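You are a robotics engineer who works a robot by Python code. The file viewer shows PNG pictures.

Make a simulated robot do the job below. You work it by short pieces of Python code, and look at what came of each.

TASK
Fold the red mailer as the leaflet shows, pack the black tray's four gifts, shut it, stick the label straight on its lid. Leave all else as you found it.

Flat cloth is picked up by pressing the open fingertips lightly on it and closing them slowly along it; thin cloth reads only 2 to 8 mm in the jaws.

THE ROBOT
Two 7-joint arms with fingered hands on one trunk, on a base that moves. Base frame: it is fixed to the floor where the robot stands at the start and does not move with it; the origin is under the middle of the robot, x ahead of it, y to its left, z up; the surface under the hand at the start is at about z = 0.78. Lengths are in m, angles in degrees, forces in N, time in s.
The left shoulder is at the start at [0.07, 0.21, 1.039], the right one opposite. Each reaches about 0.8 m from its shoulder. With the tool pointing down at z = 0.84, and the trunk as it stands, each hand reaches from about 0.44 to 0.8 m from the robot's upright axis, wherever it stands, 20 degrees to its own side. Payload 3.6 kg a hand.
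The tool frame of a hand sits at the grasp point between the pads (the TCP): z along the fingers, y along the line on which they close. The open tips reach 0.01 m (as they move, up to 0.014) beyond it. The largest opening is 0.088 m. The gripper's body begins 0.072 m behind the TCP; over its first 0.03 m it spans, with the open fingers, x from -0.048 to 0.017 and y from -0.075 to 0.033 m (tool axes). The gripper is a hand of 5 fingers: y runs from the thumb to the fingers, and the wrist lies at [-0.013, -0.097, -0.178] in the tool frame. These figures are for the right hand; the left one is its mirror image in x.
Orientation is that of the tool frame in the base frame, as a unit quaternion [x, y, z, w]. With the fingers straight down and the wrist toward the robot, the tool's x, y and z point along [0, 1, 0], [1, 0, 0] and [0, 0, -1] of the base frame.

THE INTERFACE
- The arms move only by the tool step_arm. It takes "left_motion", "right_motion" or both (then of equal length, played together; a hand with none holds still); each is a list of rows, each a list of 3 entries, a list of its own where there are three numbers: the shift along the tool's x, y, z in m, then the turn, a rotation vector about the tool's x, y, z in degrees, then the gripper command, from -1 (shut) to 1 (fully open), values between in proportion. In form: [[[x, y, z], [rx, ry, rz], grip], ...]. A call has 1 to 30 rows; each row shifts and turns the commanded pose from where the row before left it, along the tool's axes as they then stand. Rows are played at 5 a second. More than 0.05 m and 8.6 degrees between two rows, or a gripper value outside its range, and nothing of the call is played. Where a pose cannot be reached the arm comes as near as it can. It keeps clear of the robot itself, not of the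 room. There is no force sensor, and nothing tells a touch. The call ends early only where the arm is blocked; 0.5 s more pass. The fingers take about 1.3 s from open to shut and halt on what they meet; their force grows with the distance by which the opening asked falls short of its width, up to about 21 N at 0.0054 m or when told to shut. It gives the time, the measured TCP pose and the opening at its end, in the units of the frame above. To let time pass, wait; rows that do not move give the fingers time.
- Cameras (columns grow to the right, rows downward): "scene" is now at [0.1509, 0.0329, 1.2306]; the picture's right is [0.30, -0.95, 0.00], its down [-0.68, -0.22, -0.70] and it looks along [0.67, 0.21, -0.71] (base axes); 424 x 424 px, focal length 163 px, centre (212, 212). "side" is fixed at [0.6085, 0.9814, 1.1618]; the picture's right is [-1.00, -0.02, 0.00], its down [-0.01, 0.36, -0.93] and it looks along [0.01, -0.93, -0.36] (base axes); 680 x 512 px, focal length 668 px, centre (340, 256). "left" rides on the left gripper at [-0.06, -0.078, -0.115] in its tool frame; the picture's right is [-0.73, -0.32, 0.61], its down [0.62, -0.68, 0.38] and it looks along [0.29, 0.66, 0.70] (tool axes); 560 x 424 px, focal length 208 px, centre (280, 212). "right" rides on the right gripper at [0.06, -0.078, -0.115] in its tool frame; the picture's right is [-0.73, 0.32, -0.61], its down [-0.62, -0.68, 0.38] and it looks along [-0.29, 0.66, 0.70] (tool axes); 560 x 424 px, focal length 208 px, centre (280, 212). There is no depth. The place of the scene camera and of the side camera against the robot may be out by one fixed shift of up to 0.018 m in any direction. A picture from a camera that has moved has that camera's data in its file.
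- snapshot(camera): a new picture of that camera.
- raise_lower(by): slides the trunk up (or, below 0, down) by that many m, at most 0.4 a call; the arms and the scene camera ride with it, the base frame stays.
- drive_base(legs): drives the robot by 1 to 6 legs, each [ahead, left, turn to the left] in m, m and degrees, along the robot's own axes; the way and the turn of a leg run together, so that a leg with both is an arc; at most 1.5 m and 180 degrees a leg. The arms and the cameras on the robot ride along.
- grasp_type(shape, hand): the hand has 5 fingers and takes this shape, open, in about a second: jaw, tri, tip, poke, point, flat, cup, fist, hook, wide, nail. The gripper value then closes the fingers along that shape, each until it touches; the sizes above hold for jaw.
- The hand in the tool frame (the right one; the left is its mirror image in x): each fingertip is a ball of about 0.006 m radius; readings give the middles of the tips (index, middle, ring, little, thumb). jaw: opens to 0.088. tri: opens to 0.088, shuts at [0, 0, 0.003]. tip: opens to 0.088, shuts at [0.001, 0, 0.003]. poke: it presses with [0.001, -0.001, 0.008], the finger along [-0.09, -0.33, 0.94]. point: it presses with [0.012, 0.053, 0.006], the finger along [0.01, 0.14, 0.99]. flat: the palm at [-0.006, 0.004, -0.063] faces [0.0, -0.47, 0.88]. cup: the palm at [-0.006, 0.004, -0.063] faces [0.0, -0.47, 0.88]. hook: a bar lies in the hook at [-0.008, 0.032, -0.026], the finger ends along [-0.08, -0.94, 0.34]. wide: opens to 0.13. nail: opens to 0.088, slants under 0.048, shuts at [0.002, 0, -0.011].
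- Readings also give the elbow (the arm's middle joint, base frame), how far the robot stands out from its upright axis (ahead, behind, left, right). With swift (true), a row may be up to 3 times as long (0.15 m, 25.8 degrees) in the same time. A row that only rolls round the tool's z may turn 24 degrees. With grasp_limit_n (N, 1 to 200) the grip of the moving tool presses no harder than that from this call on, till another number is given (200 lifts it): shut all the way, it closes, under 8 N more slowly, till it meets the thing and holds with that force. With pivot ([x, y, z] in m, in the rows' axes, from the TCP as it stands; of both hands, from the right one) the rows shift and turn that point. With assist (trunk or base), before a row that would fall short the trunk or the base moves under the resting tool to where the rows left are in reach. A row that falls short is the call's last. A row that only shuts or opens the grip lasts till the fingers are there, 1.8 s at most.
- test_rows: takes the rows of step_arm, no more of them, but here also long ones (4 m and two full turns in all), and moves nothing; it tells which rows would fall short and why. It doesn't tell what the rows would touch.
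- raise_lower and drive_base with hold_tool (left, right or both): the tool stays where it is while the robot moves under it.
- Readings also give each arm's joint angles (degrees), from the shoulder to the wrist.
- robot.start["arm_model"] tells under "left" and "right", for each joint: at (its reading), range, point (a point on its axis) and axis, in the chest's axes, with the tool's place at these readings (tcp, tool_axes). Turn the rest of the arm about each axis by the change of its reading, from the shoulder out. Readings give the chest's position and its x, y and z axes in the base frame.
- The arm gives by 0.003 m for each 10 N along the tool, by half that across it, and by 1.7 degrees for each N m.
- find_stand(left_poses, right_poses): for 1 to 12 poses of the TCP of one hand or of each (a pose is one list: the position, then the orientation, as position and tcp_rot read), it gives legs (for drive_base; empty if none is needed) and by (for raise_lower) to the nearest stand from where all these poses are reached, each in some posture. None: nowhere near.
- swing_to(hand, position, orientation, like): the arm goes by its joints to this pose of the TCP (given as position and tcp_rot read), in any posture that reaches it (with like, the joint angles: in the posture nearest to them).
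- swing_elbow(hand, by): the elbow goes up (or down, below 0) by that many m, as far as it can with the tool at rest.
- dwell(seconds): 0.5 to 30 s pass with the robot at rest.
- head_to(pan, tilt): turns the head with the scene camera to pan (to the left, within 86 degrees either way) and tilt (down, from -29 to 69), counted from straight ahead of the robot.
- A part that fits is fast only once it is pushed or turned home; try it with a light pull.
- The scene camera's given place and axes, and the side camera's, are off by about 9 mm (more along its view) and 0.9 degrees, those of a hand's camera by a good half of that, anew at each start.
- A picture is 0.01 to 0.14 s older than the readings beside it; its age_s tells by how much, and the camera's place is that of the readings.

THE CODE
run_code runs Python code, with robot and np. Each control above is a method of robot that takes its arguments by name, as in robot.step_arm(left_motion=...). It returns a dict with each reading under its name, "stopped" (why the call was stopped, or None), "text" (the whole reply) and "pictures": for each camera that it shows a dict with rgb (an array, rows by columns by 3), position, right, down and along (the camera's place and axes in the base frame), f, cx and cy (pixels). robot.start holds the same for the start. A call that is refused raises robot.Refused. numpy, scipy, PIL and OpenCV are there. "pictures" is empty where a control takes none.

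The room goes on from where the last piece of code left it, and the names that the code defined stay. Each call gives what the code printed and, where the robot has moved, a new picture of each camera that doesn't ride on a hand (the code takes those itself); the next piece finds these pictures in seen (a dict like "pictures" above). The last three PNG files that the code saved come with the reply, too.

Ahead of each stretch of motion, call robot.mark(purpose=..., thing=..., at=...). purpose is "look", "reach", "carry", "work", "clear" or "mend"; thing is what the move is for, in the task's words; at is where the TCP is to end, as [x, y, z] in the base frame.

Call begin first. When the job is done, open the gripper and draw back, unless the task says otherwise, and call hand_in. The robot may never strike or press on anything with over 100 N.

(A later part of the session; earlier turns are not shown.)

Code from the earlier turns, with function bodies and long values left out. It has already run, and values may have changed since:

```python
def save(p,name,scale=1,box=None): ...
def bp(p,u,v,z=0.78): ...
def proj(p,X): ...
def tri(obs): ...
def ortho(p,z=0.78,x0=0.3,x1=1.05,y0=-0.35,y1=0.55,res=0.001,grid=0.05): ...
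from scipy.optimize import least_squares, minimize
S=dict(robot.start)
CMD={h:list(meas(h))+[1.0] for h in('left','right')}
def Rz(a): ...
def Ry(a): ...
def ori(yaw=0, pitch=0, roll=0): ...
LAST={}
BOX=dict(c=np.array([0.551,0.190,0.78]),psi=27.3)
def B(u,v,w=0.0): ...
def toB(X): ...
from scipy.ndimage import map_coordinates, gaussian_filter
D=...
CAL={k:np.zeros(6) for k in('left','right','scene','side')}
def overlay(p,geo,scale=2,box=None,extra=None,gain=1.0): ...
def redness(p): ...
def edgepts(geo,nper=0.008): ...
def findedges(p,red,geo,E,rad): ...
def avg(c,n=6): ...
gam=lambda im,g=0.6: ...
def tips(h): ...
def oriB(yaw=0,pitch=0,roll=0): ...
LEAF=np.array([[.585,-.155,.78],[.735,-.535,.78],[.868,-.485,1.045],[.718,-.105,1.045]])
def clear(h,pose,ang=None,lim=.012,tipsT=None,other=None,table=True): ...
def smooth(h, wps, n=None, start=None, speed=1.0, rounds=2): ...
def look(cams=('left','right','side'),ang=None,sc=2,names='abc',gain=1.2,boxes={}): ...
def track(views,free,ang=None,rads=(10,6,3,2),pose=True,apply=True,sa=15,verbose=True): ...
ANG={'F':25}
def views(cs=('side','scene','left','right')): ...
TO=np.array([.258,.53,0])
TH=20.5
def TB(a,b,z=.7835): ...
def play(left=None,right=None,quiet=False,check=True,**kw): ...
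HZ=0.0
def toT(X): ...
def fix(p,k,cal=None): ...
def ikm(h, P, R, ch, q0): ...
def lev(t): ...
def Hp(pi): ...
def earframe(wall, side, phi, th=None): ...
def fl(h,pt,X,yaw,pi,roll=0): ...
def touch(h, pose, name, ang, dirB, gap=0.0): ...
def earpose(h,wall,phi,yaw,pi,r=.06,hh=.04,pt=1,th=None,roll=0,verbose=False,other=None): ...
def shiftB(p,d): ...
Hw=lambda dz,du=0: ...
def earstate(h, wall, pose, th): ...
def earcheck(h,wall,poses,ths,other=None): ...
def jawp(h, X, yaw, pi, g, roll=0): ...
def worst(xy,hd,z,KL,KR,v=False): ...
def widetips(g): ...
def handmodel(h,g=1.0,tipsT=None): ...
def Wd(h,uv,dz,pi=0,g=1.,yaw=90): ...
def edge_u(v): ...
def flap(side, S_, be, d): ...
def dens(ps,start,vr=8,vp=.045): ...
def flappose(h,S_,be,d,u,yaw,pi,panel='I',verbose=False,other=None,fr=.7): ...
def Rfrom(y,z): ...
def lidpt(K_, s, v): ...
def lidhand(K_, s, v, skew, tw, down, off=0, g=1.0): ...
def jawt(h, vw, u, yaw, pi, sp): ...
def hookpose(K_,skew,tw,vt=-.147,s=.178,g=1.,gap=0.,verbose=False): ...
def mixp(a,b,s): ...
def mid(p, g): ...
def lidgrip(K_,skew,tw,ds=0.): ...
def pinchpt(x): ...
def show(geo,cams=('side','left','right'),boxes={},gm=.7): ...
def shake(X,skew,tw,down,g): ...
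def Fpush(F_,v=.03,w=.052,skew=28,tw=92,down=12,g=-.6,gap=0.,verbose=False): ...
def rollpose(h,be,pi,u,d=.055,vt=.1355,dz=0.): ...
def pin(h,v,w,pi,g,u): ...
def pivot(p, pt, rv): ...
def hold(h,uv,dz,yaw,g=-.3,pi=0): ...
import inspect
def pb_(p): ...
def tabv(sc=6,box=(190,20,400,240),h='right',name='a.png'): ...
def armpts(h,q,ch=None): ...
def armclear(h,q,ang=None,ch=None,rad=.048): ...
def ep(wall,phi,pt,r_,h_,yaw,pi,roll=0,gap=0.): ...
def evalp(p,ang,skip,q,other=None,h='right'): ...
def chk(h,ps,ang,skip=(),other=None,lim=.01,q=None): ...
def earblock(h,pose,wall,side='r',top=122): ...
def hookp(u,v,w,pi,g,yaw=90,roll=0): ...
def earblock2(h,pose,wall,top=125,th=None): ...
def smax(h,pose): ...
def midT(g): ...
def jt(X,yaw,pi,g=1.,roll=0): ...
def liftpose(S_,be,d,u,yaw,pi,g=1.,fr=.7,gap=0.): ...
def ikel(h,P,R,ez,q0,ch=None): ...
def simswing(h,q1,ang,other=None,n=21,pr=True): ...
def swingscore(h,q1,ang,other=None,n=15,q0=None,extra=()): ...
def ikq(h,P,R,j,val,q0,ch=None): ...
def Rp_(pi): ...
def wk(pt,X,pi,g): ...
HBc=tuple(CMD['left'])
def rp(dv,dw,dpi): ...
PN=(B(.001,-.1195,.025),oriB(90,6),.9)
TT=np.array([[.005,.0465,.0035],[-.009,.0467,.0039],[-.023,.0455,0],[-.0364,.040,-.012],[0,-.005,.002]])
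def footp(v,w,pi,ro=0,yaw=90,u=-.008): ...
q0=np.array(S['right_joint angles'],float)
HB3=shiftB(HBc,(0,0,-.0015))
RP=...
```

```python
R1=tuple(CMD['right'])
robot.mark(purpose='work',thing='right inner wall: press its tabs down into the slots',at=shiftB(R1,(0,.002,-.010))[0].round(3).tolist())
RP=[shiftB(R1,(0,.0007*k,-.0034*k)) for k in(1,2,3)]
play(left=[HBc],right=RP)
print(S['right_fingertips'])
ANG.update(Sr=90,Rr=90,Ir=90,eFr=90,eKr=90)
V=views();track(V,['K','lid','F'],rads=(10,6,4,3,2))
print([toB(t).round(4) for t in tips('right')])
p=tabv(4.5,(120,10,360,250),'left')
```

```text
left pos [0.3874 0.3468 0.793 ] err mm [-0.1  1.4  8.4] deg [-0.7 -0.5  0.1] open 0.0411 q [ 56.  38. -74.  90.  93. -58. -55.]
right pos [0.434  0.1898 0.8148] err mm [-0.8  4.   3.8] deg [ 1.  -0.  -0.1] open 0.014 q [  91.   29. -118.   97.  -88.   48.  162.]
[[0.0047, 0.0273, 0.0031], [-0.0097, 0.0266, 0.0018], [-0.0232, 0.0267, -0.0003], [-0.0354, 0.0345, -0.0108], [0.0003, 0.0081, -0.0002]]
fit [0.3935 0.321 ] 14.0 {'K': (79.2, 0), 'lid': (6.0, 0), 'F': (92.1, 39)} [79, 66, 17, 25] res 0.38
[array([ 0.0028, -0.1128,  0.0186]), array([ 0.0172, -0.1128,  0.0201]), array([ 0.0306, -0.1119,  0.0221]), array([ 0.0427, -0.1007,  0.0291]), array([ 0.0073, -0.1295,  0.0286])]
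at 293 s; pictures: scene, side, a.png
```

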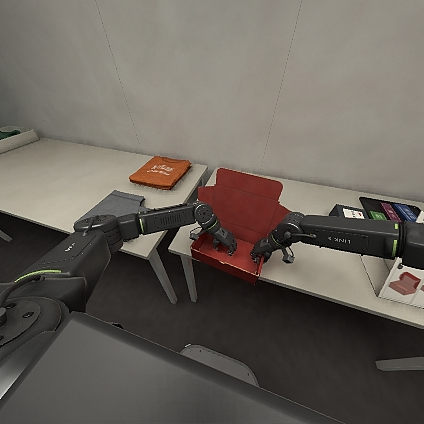

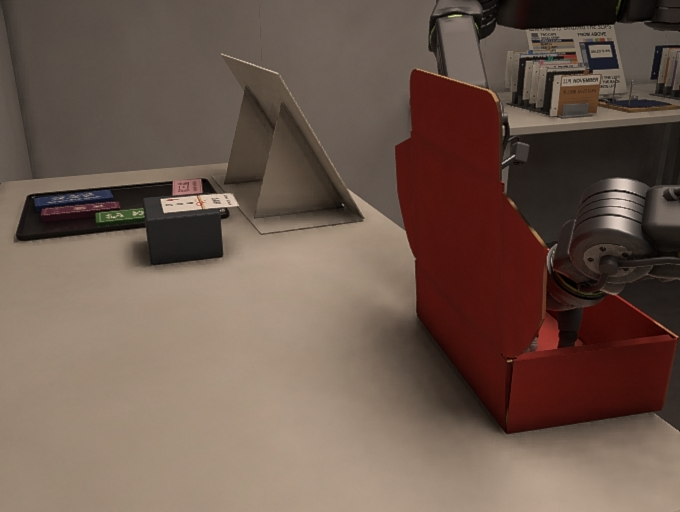

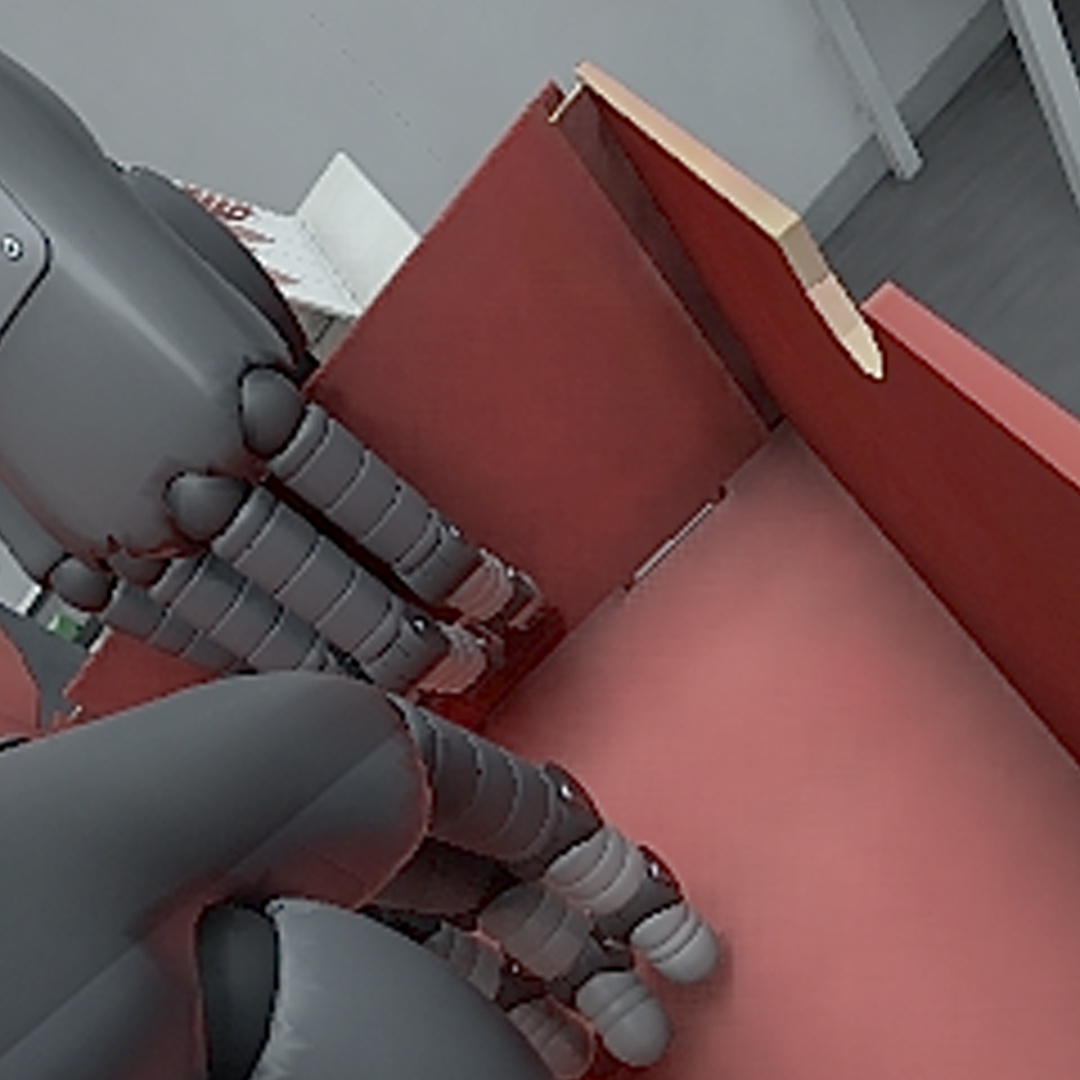

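```python
ANG.update(K=87,lid=-3.4,F=85);BOX['c'][:2]=(.395,.322);BOX['psi']=14.2
track(views(),['lid'],rads=(8,5,3,2))
sd=fix(avg('side',10),'side');q=dict(sd);q['rgb']=gam(sd['rgb'],.7)
save(overlay(q,None,5.5,(5,165,260,275)),'a.png')
sn=fix(avg('scene',10),'scene');q=dict(sn);q['rgb']=gam(sn['rgb'],.7)
save(overlay(q,None,9,(315,180,424,300)),'b.png')
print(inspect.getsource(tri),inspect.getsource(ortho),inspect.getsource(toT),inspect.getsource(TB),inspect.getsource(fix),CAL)
```

```text
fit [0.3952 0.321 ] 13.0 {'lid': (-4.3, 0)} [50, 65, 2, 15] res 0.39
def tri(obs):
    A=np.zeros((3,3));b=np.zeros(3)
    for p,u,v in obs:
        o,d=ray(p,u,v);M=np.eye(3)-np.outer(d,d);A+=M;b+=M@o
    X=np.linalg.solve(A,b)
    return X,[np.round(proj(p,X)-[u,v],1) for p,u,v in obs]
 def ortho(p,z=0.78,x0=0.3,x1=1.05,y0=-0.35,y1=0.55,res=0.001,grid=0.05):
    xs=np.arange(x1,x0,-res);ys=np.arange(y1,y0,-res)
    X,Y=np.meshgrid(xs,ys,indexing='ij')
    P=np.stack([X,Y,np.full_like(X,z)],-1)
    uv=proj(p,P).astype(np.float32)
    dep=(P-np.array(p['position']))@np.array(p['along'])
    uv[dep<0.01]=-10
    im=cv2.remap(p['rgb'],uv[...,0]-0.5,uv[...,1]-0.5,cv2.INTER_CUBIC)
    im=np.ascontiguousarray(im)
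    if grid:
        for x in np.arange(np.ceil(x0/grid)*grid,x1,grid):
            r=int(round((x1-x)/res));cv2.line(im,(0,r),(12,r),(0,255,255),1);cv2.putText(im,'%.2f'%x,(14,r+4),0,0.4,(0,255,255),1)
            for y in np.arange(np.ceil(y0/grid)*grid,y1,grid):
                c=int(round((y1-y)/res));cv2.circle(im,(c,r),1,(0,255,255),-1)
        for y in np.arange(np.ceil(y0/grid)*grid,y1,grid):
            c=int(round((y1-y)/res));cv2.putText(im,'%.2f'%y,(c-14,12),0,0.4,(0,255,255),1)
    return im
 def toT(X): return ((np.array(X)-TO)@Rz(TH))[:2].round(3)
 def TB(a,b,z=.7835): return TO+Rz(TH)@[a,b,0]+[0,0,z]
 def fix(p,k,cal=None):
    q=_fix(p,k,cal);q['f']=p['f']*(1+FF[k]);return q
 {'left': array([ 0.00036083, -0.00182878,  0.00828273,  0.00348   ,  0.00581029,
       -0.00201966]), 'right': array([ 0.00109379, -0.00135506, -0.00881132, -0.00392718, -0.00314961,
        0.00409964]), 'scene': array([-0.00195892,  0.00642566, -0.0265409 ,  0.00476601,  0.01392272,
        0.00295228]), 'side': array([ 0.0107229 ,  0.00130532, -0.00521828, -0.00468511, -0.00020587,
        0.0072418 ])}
at 293 s; pictures: a.png, b.png
```

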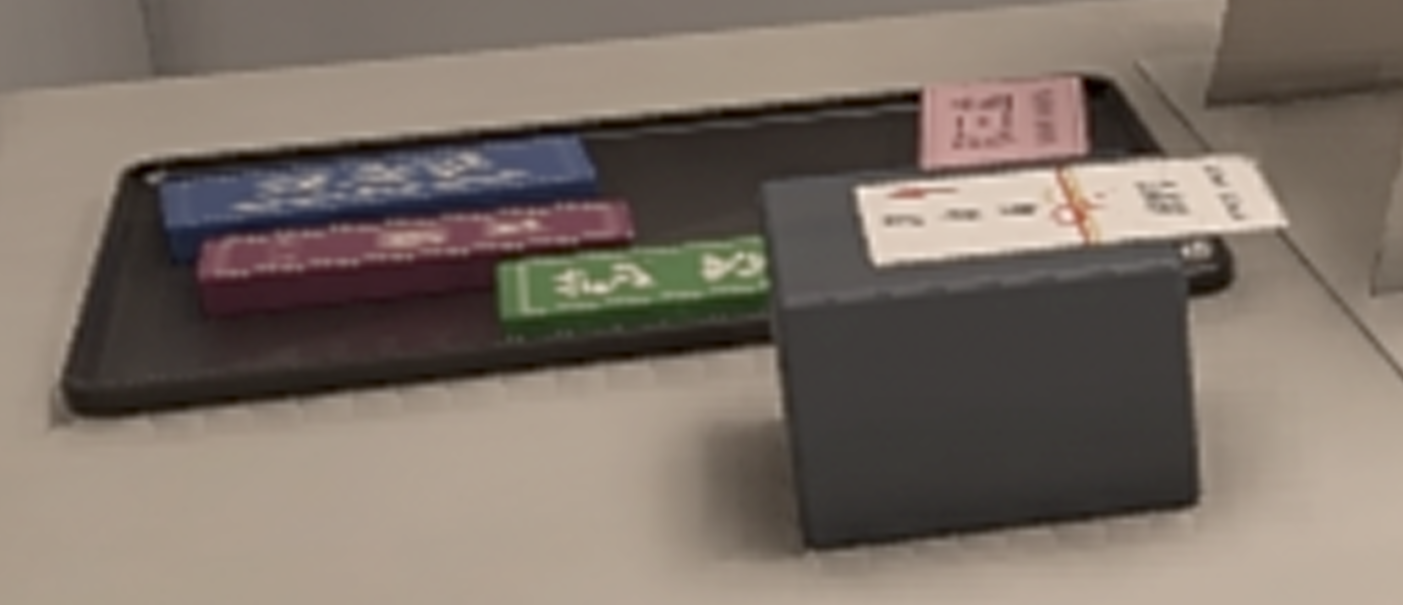

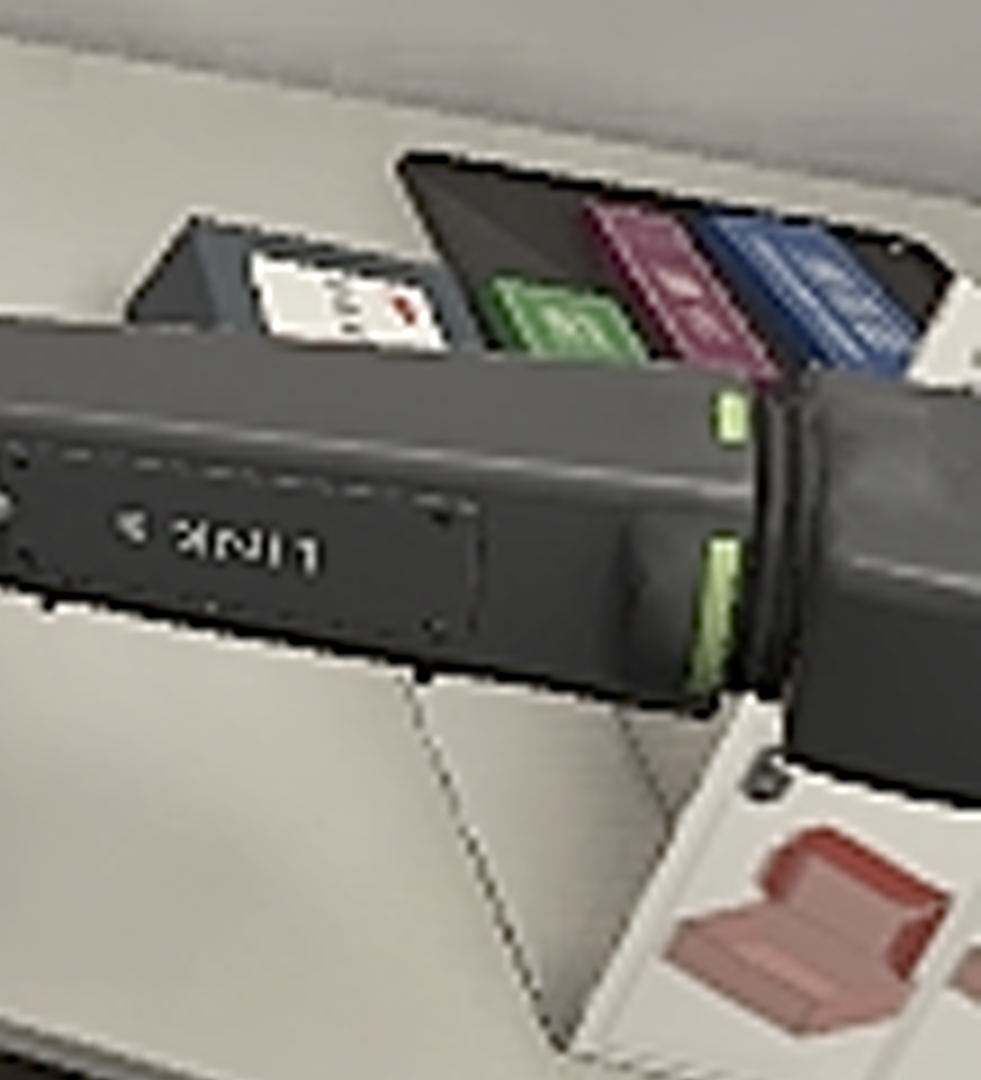

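```python
def sb(px,py,z): return bp(sd,5+px/5.5,165+py/5.5,z)
G0={'blue':([(165,232),(162,180),(580,135),(600,185)],.800),'purple':([(198,278),(202,240),(625,200),(635,237)],.798),'green':([(502,322),(498,262),(765,238),(770,298)],.795),'pink':([(922,165),(924,88),(1078,76),(1088,152)],.789),
'tray':([(62,385),(130,160),(1105,72),(1235,262)],.792),'label':([(878,265),(857,186),(1250,155),(1290,228)],.856),'block':([(780,308),(762,180),(1188,268)],.855),'blockfoot':([(808,550),(1198,505)],.7805),'leafplate':([(1137,62),(1400,375)],.781)}
for k,(P_,z) in G0.items():
    X=np.array([sb(*p_,z) for p_ in P_]);print(k,[toT(x).tolist() for x in X],np.linalg.norm(np.diff(X,axis=0),axis=1).round(3))
print([toT(x) for x in LEAF],toT(BOX['c']),toT([S['robot x, y, heading'][0],S['robot x, y, heading'][1],0]),TO,TH)
```

```text
blue [[0.611, -0.995], [0.616, -1.063], [0.476, -1.071], [0.472, -1.001]] [0.068 0.141 0.07 ]
purple [[0.599, -0.943], [0.6, -0.988], [0.464, -0.986], [0.463, -0.939]] [0.045 0.136 0.046]
green [[0.507, -0.87], [0.507, -0.937], [0.422, -0.932], [0.425, -0.865]] [0.067 0.085 0.068]
pink [[0.36, -1.025], [0.346, -1.136], [0.286, -1.132], [0.3, -1.02]] [0.111 0.06  0.113]
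tray [[0.634, -0.864], [0.632, -1.126], [0.277, -1.123], [0.277, -0.858]] [0.262 0.355 0.264]
label [[0.404, -0.689], [0.401, -0.77], [0.287, -0.761], [0.291, -0.683]] [0.081 0.115 0.078]
block [[0.432, -0.663], [0.427, -0.79], [0.324, -0.659]] [0.127 0.167]
blockfoot [[0.432, -0.676], [0.324, -0.672]] [0.108]
leafplate [[0.256, -1.177], [0.245, -0.759]] [0.418]
[array([ 0.066, -0.756]), array([ 0.074, -1.165]), array([ 0.216, -1.164]), array([ 0.208, -0.756])] [ 0.055 -0.244] [-0.419 -0.308] [0.258 0.53  0.   ] 20.5
at 293 s; pictures: none, as the robot has not moved
```

```python
pl=fix(avg('left',4),'left');pr_=fix(avg('right',4),'right')
for p_,n in((pl,'a'),(pr_,'b')):
    q=dict(p_);q['rgb']=gam(p_['rgb'],.55)
    rx,ry,hd=S['robot x, y, heading'];pts=[np.array([rx,ry,0])+Rz(hd)@[x,y,z] for x,y in((0,0),(.1,0),(.21,0)) for z in(0.,.1,.2,.3,.4,.6,.78)]
    save(overlay(q,None,2.4,None,extra=np.array(pts)),n+'.png')
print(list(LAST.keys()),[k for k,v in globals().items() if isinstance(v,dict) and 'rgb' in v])
```

```text
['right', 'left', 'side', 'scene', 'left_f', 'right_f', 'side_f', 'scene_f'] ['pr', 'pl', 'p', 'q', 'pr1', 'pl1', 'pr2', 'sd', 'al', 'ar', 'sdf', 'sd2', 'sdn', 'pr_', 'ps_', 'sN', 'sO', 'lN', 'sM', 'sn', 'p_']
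at 293 s; pictures: a.png, b.png
```

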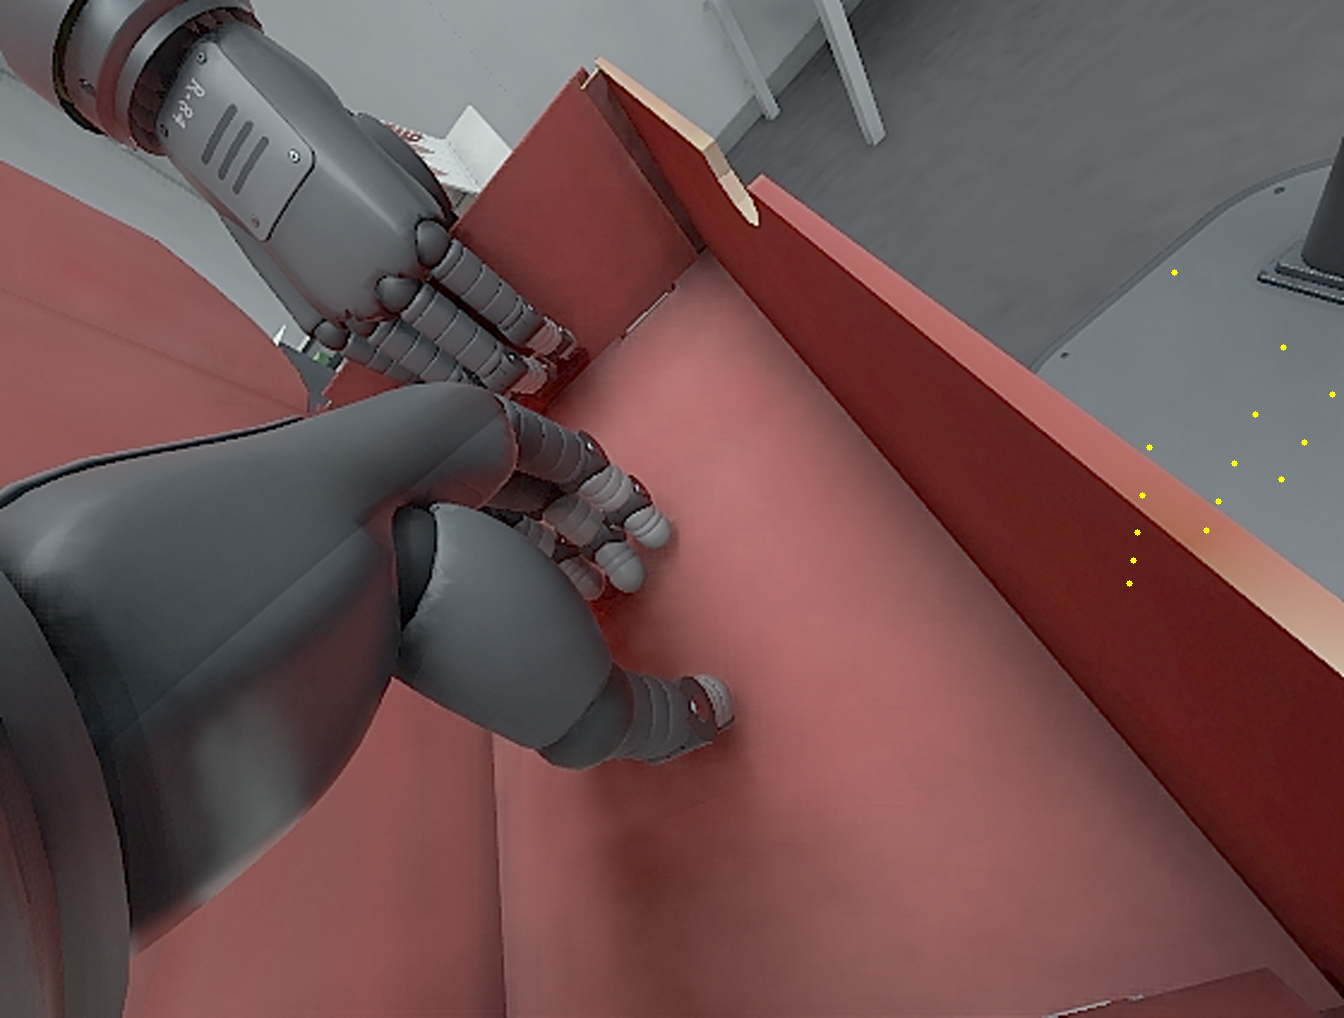

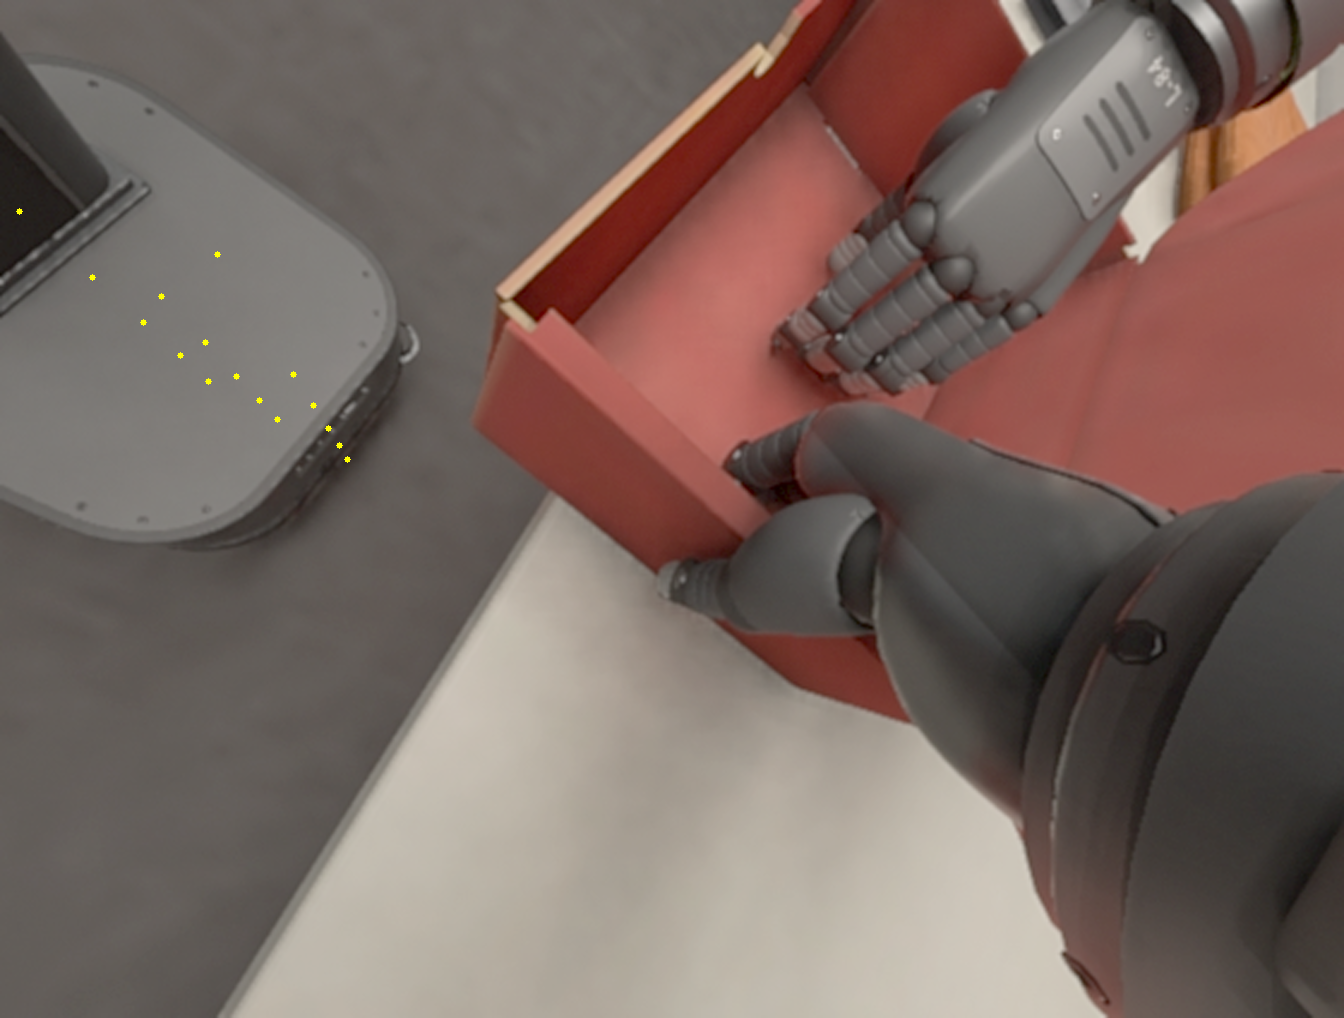

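```python
ANG.update(K=87,lid=-3.4,F=85);BOX['c'][:2]=(.401,.322);BOX['psi']=14.5
V=views();track(V,['lid'],rads=(8,5,3,2));track(V,['lid','F','K'],rads=(4,3,2),sa=3)
print([toB(t).round(4) for t in tips('right')])
look(('left','right','side'),ANG)
```

```text
fit [0.4028 0.323 ] 13.9 {'lid': (-2.7, 0)} [74, 66, 18, 13] res 0.56
fit [0.3942 0.3211] 13.9 {'lid': (5.8, 0), 'F': (91.6, 40), 'K': (79.4, 0)} [78, 66, 18, 21] res 0.41
[array([ 0.0023, -0.1127,  0.0186]), array([ 0.0167, -0.1128,  0.0201]), array([ 0.0301, -0.1118,  0.0221]), array([ 0.0422, -0.1007,  0.0291]), array([ 0.0068, -0.1294,  0.0286])]
at 293 s; pictures: a.png, b.png, c.png
```

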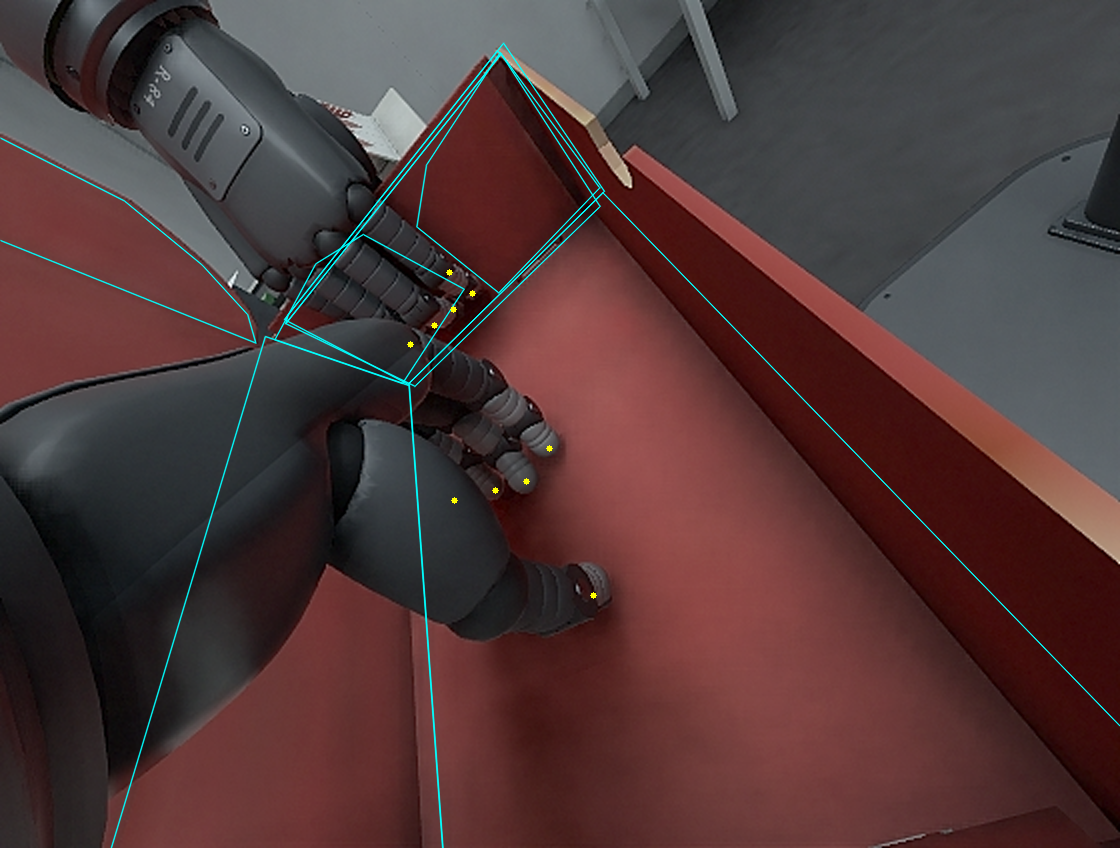

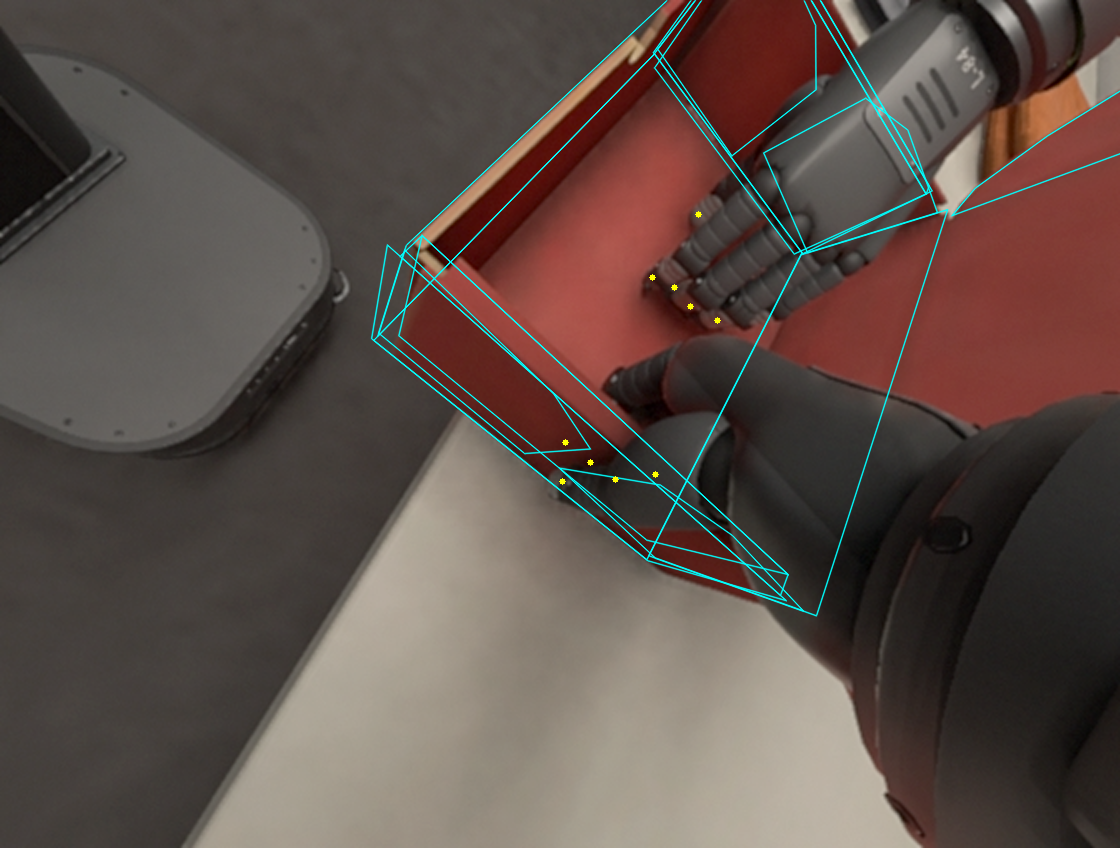

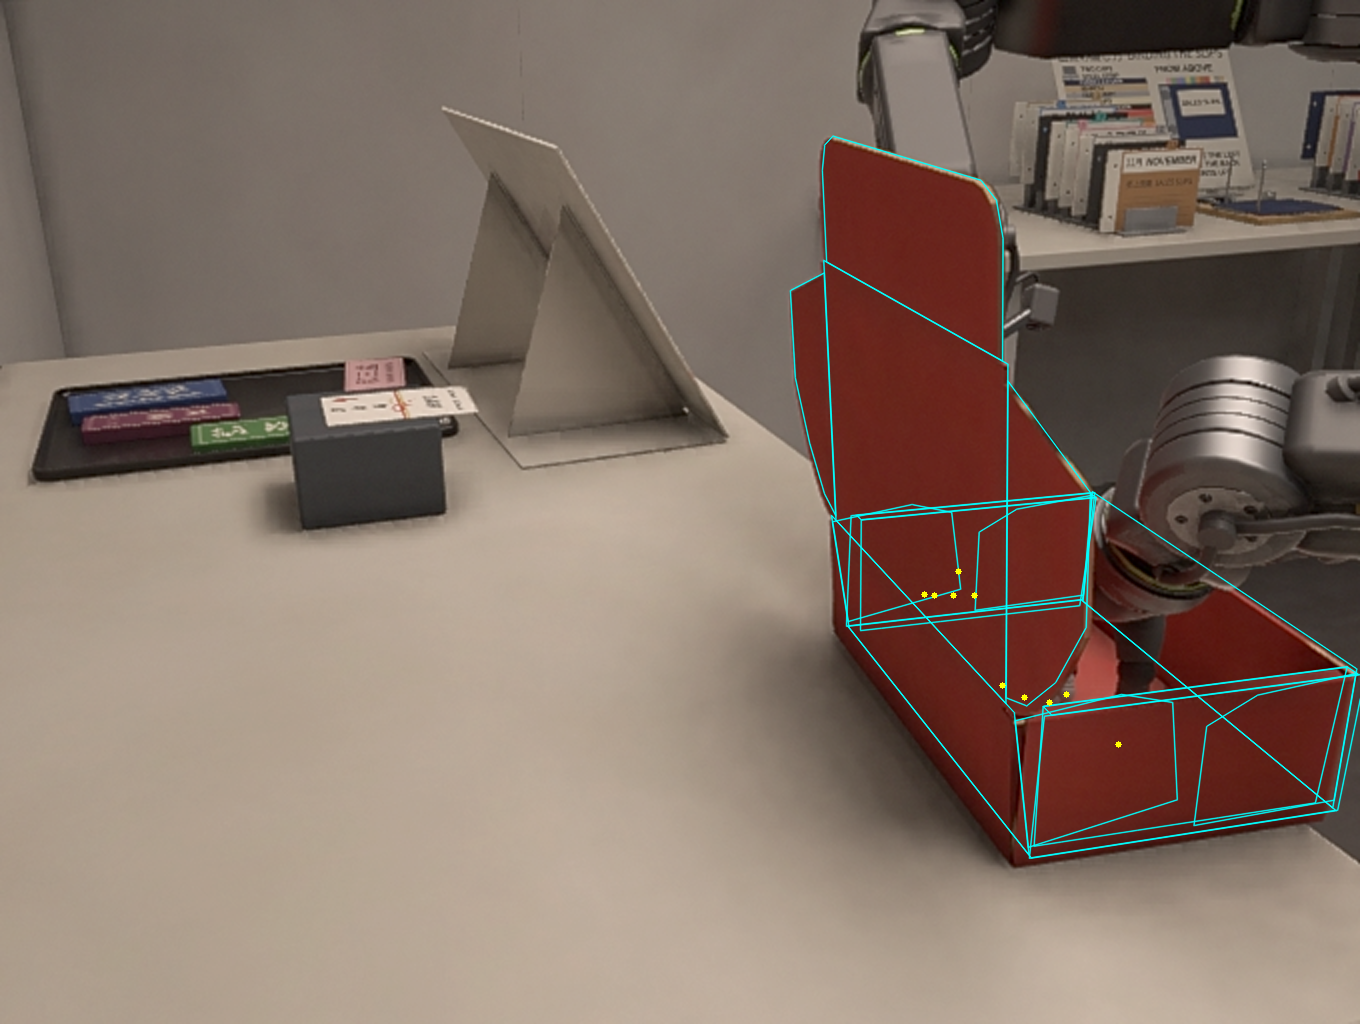

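```python
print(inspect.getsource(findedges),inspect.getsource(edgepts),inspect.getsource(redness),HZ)
def hull_edges(c,psi,ang=None):
    a,b,t=D['a']+.0015,D['b']+.0015,.0025;R=Rz(psi);W=lambda u,v,w:np.array(c)+R@[u,v,w]
    E=[]
    for s in(1,-1):
        E.append((W(-b,s*a,-t),W(b,s*a,-t),R@[0,s,-1.]))       # bottom, sides
        E.append((W(s*b,-a,-t),W(s*b,a,-t),R@[s,0,-1.]))       # bottom, front and back
        E.append((W(-b+.003,s*a,.0775),W(b-.003,s*a,.0775),R@[0,s,1.]))   # top outer edge of the double walls
        E.append((W(-b+.006,s*(a-.010),.0775),W(b-.006,s*(a-.010),.0775),R@[0,-s,1.]))
    return E
def fitbox(V,rads=(10,6,3,2),apply=True):
    x=np.r_[BOX['c'][:2],BOX['psi']];x0=x.copy();reds=[redness(p) for p in V];ss=np.linspace(.08,.92,14)
    P3=lambda x:[(A_[None]*(1-ss[:,None])+B_[None]*ss[:,None],A_,B_,n) for A_,B_,n in hull_edges([x[0],x[1],BOX['c'][2]],x[2])]
    for rad in rads:
        obs=[]
        for vi,(p,rd) in enumerate(zip(V,reds)):
            for ei,(Q,A_,B_,n) in enumerate(P3(x)):
                for si,X in enumerate(Q):
                    if (X-p['position'])@np.array(p['along'])<.03: continue
                    uv=proj(p,X);t=proj(p,X+(B_-A_)*.01)-uv;t/=np.linalg.norm(t)+1e-12;m=np.array([-t[1],t[0]])
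                    if (proj(p,X+n*.002)-uv)@m<0: m=-m
                    k=np.arange(-rad-2,rad+2.01,.25);L=uv[None]+k[:,None]*m
                    if L.min()<2 or L[:,0].max()>rd.shape[1]-2 or L[:,1].max()>rd.shape[0]-2: continue
                    v=map_coordinates(rd,[L[:,1]-.5,L[:,0]-.5],order=1);hi,lo=v[:4].mean(),v[-4:].mean()
                    if hi<RTH or lo>RTH*.55: continue
                    g=-np.gradient(v);j=g.argmax()
                    if abs(k[j])>rad: continue
                    w=np.clip(g[max(j-5,0):j+6],0,None);obs.append((vi,ei,si,uv+m*(w@k[max(j-5,0):j+6])/w.sum(),m))
        def f(x):
            Pp=P3(x);return np.r_[(x-x0)/[.02,.02,6],[(proj(V[vi],Pp[ei][0][si])-uv)@m/.7 for vi,ei,si,uv,m in obs]]
        s=least_squares(f,x,loss='cauchy',x_scale=[.01,.01,3],max_nfev=20);x=s.x
    from collections import Counter
    print('box',x[:2].round(4),round(x[2],1),dict(Counter((o[0],o[1]) for o in obs)),'res',round(np.median(np.abs(s.fun[3:]))*.7,2))
    if apply: BOX['c'][:2]=x[:2];BOX['psi']=x[2]
    return x
rd=redness(V[0]);print(rd[400,560],rd[450,400],rd[200,460],rd.max())
```

```text
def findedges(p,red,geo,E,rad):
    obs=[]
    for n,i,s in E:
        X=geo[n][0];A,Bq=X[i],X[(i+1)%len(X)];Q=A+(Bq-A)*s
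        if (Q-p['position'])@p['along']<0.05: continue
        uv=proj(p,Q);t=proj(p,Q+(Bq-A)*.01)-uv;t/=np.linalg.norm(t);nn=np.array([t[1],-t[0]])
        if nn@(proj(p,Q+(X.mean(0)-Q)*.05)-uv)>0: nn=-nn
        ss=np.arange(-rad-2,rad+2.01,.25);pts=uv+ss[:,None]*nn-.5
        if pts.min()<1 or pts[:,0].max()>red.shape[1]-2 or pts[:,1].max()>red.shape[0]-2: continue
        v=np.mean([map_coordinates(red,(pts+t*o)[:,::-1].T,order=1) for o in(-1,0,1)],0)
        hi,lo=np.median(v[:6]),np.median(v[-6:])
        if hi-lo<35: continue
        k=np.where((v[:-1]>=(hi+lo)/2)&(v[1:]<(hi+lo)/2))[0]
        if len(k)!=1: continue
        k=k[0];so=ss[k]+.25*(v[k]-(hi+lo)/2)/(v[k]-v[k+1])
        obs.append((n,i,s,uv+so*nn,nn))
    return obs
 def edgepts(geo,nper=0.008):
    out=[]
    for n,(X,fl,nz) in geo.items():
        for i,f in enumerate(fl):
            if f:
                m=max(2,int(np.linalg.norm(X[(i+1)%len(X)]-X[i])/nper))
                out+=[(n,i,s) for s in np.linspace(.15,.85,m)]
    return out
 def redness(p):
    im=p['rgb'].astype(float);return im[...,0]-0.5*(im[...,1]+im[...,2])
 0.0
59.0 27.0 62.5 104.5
at 293 s; pictures: none, as the robot has not moved
```

```python
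RTH=45
src=inspect.getsource(fitbox).replace("if hi<RTH or lo>RTH*.55: continue","if hi<38 or hi-lo<20 or lo>36: continue")
exec(src)
BOX['c'][:2]=(.402,.322);BOX['psi']=14.2
fitbox(V);ANG.update(F=85,K=87,lid=-3)
track(V,['lid','F','K'],rads=(6,4,3,2),sa=4,pose=False)
print([toB(t).round(4) for t in tips('right')])
look(('left','right','side'),ANG)
```

```text
box [0.4049 0.3248] 12.8 {(0, 0): 8, (0, 1): 1, (0, 3): 2, (1, 0): 1, (1, 2): 3, (1, 4): 5, (1, 5): 14, (1, 6): 3, (2, 6): 4, (3, 2): 2, (3, 4): 5, (3, 6): 1, (3, 7): 2} res 0.35
fit [0.4049 0.3248] 12.8 {'lid': (-8.6, 0), 'F': (83.8, 36), 'K': (92.1, 0)} [55, 63, 13, 15] res 0.41
[array([-0.0069, -0.1138,  0.0186]), array([ 0.0075, -0.1136,  0.0201]), array([ 0.021 , -0.1124,  0.0221]), array([ 0.0328, -0.101 ,  0.0291]), array([-0.002 , -0.1304,  0.0286])]
at 293 s; pictures: a.png, b.png, c.png
```

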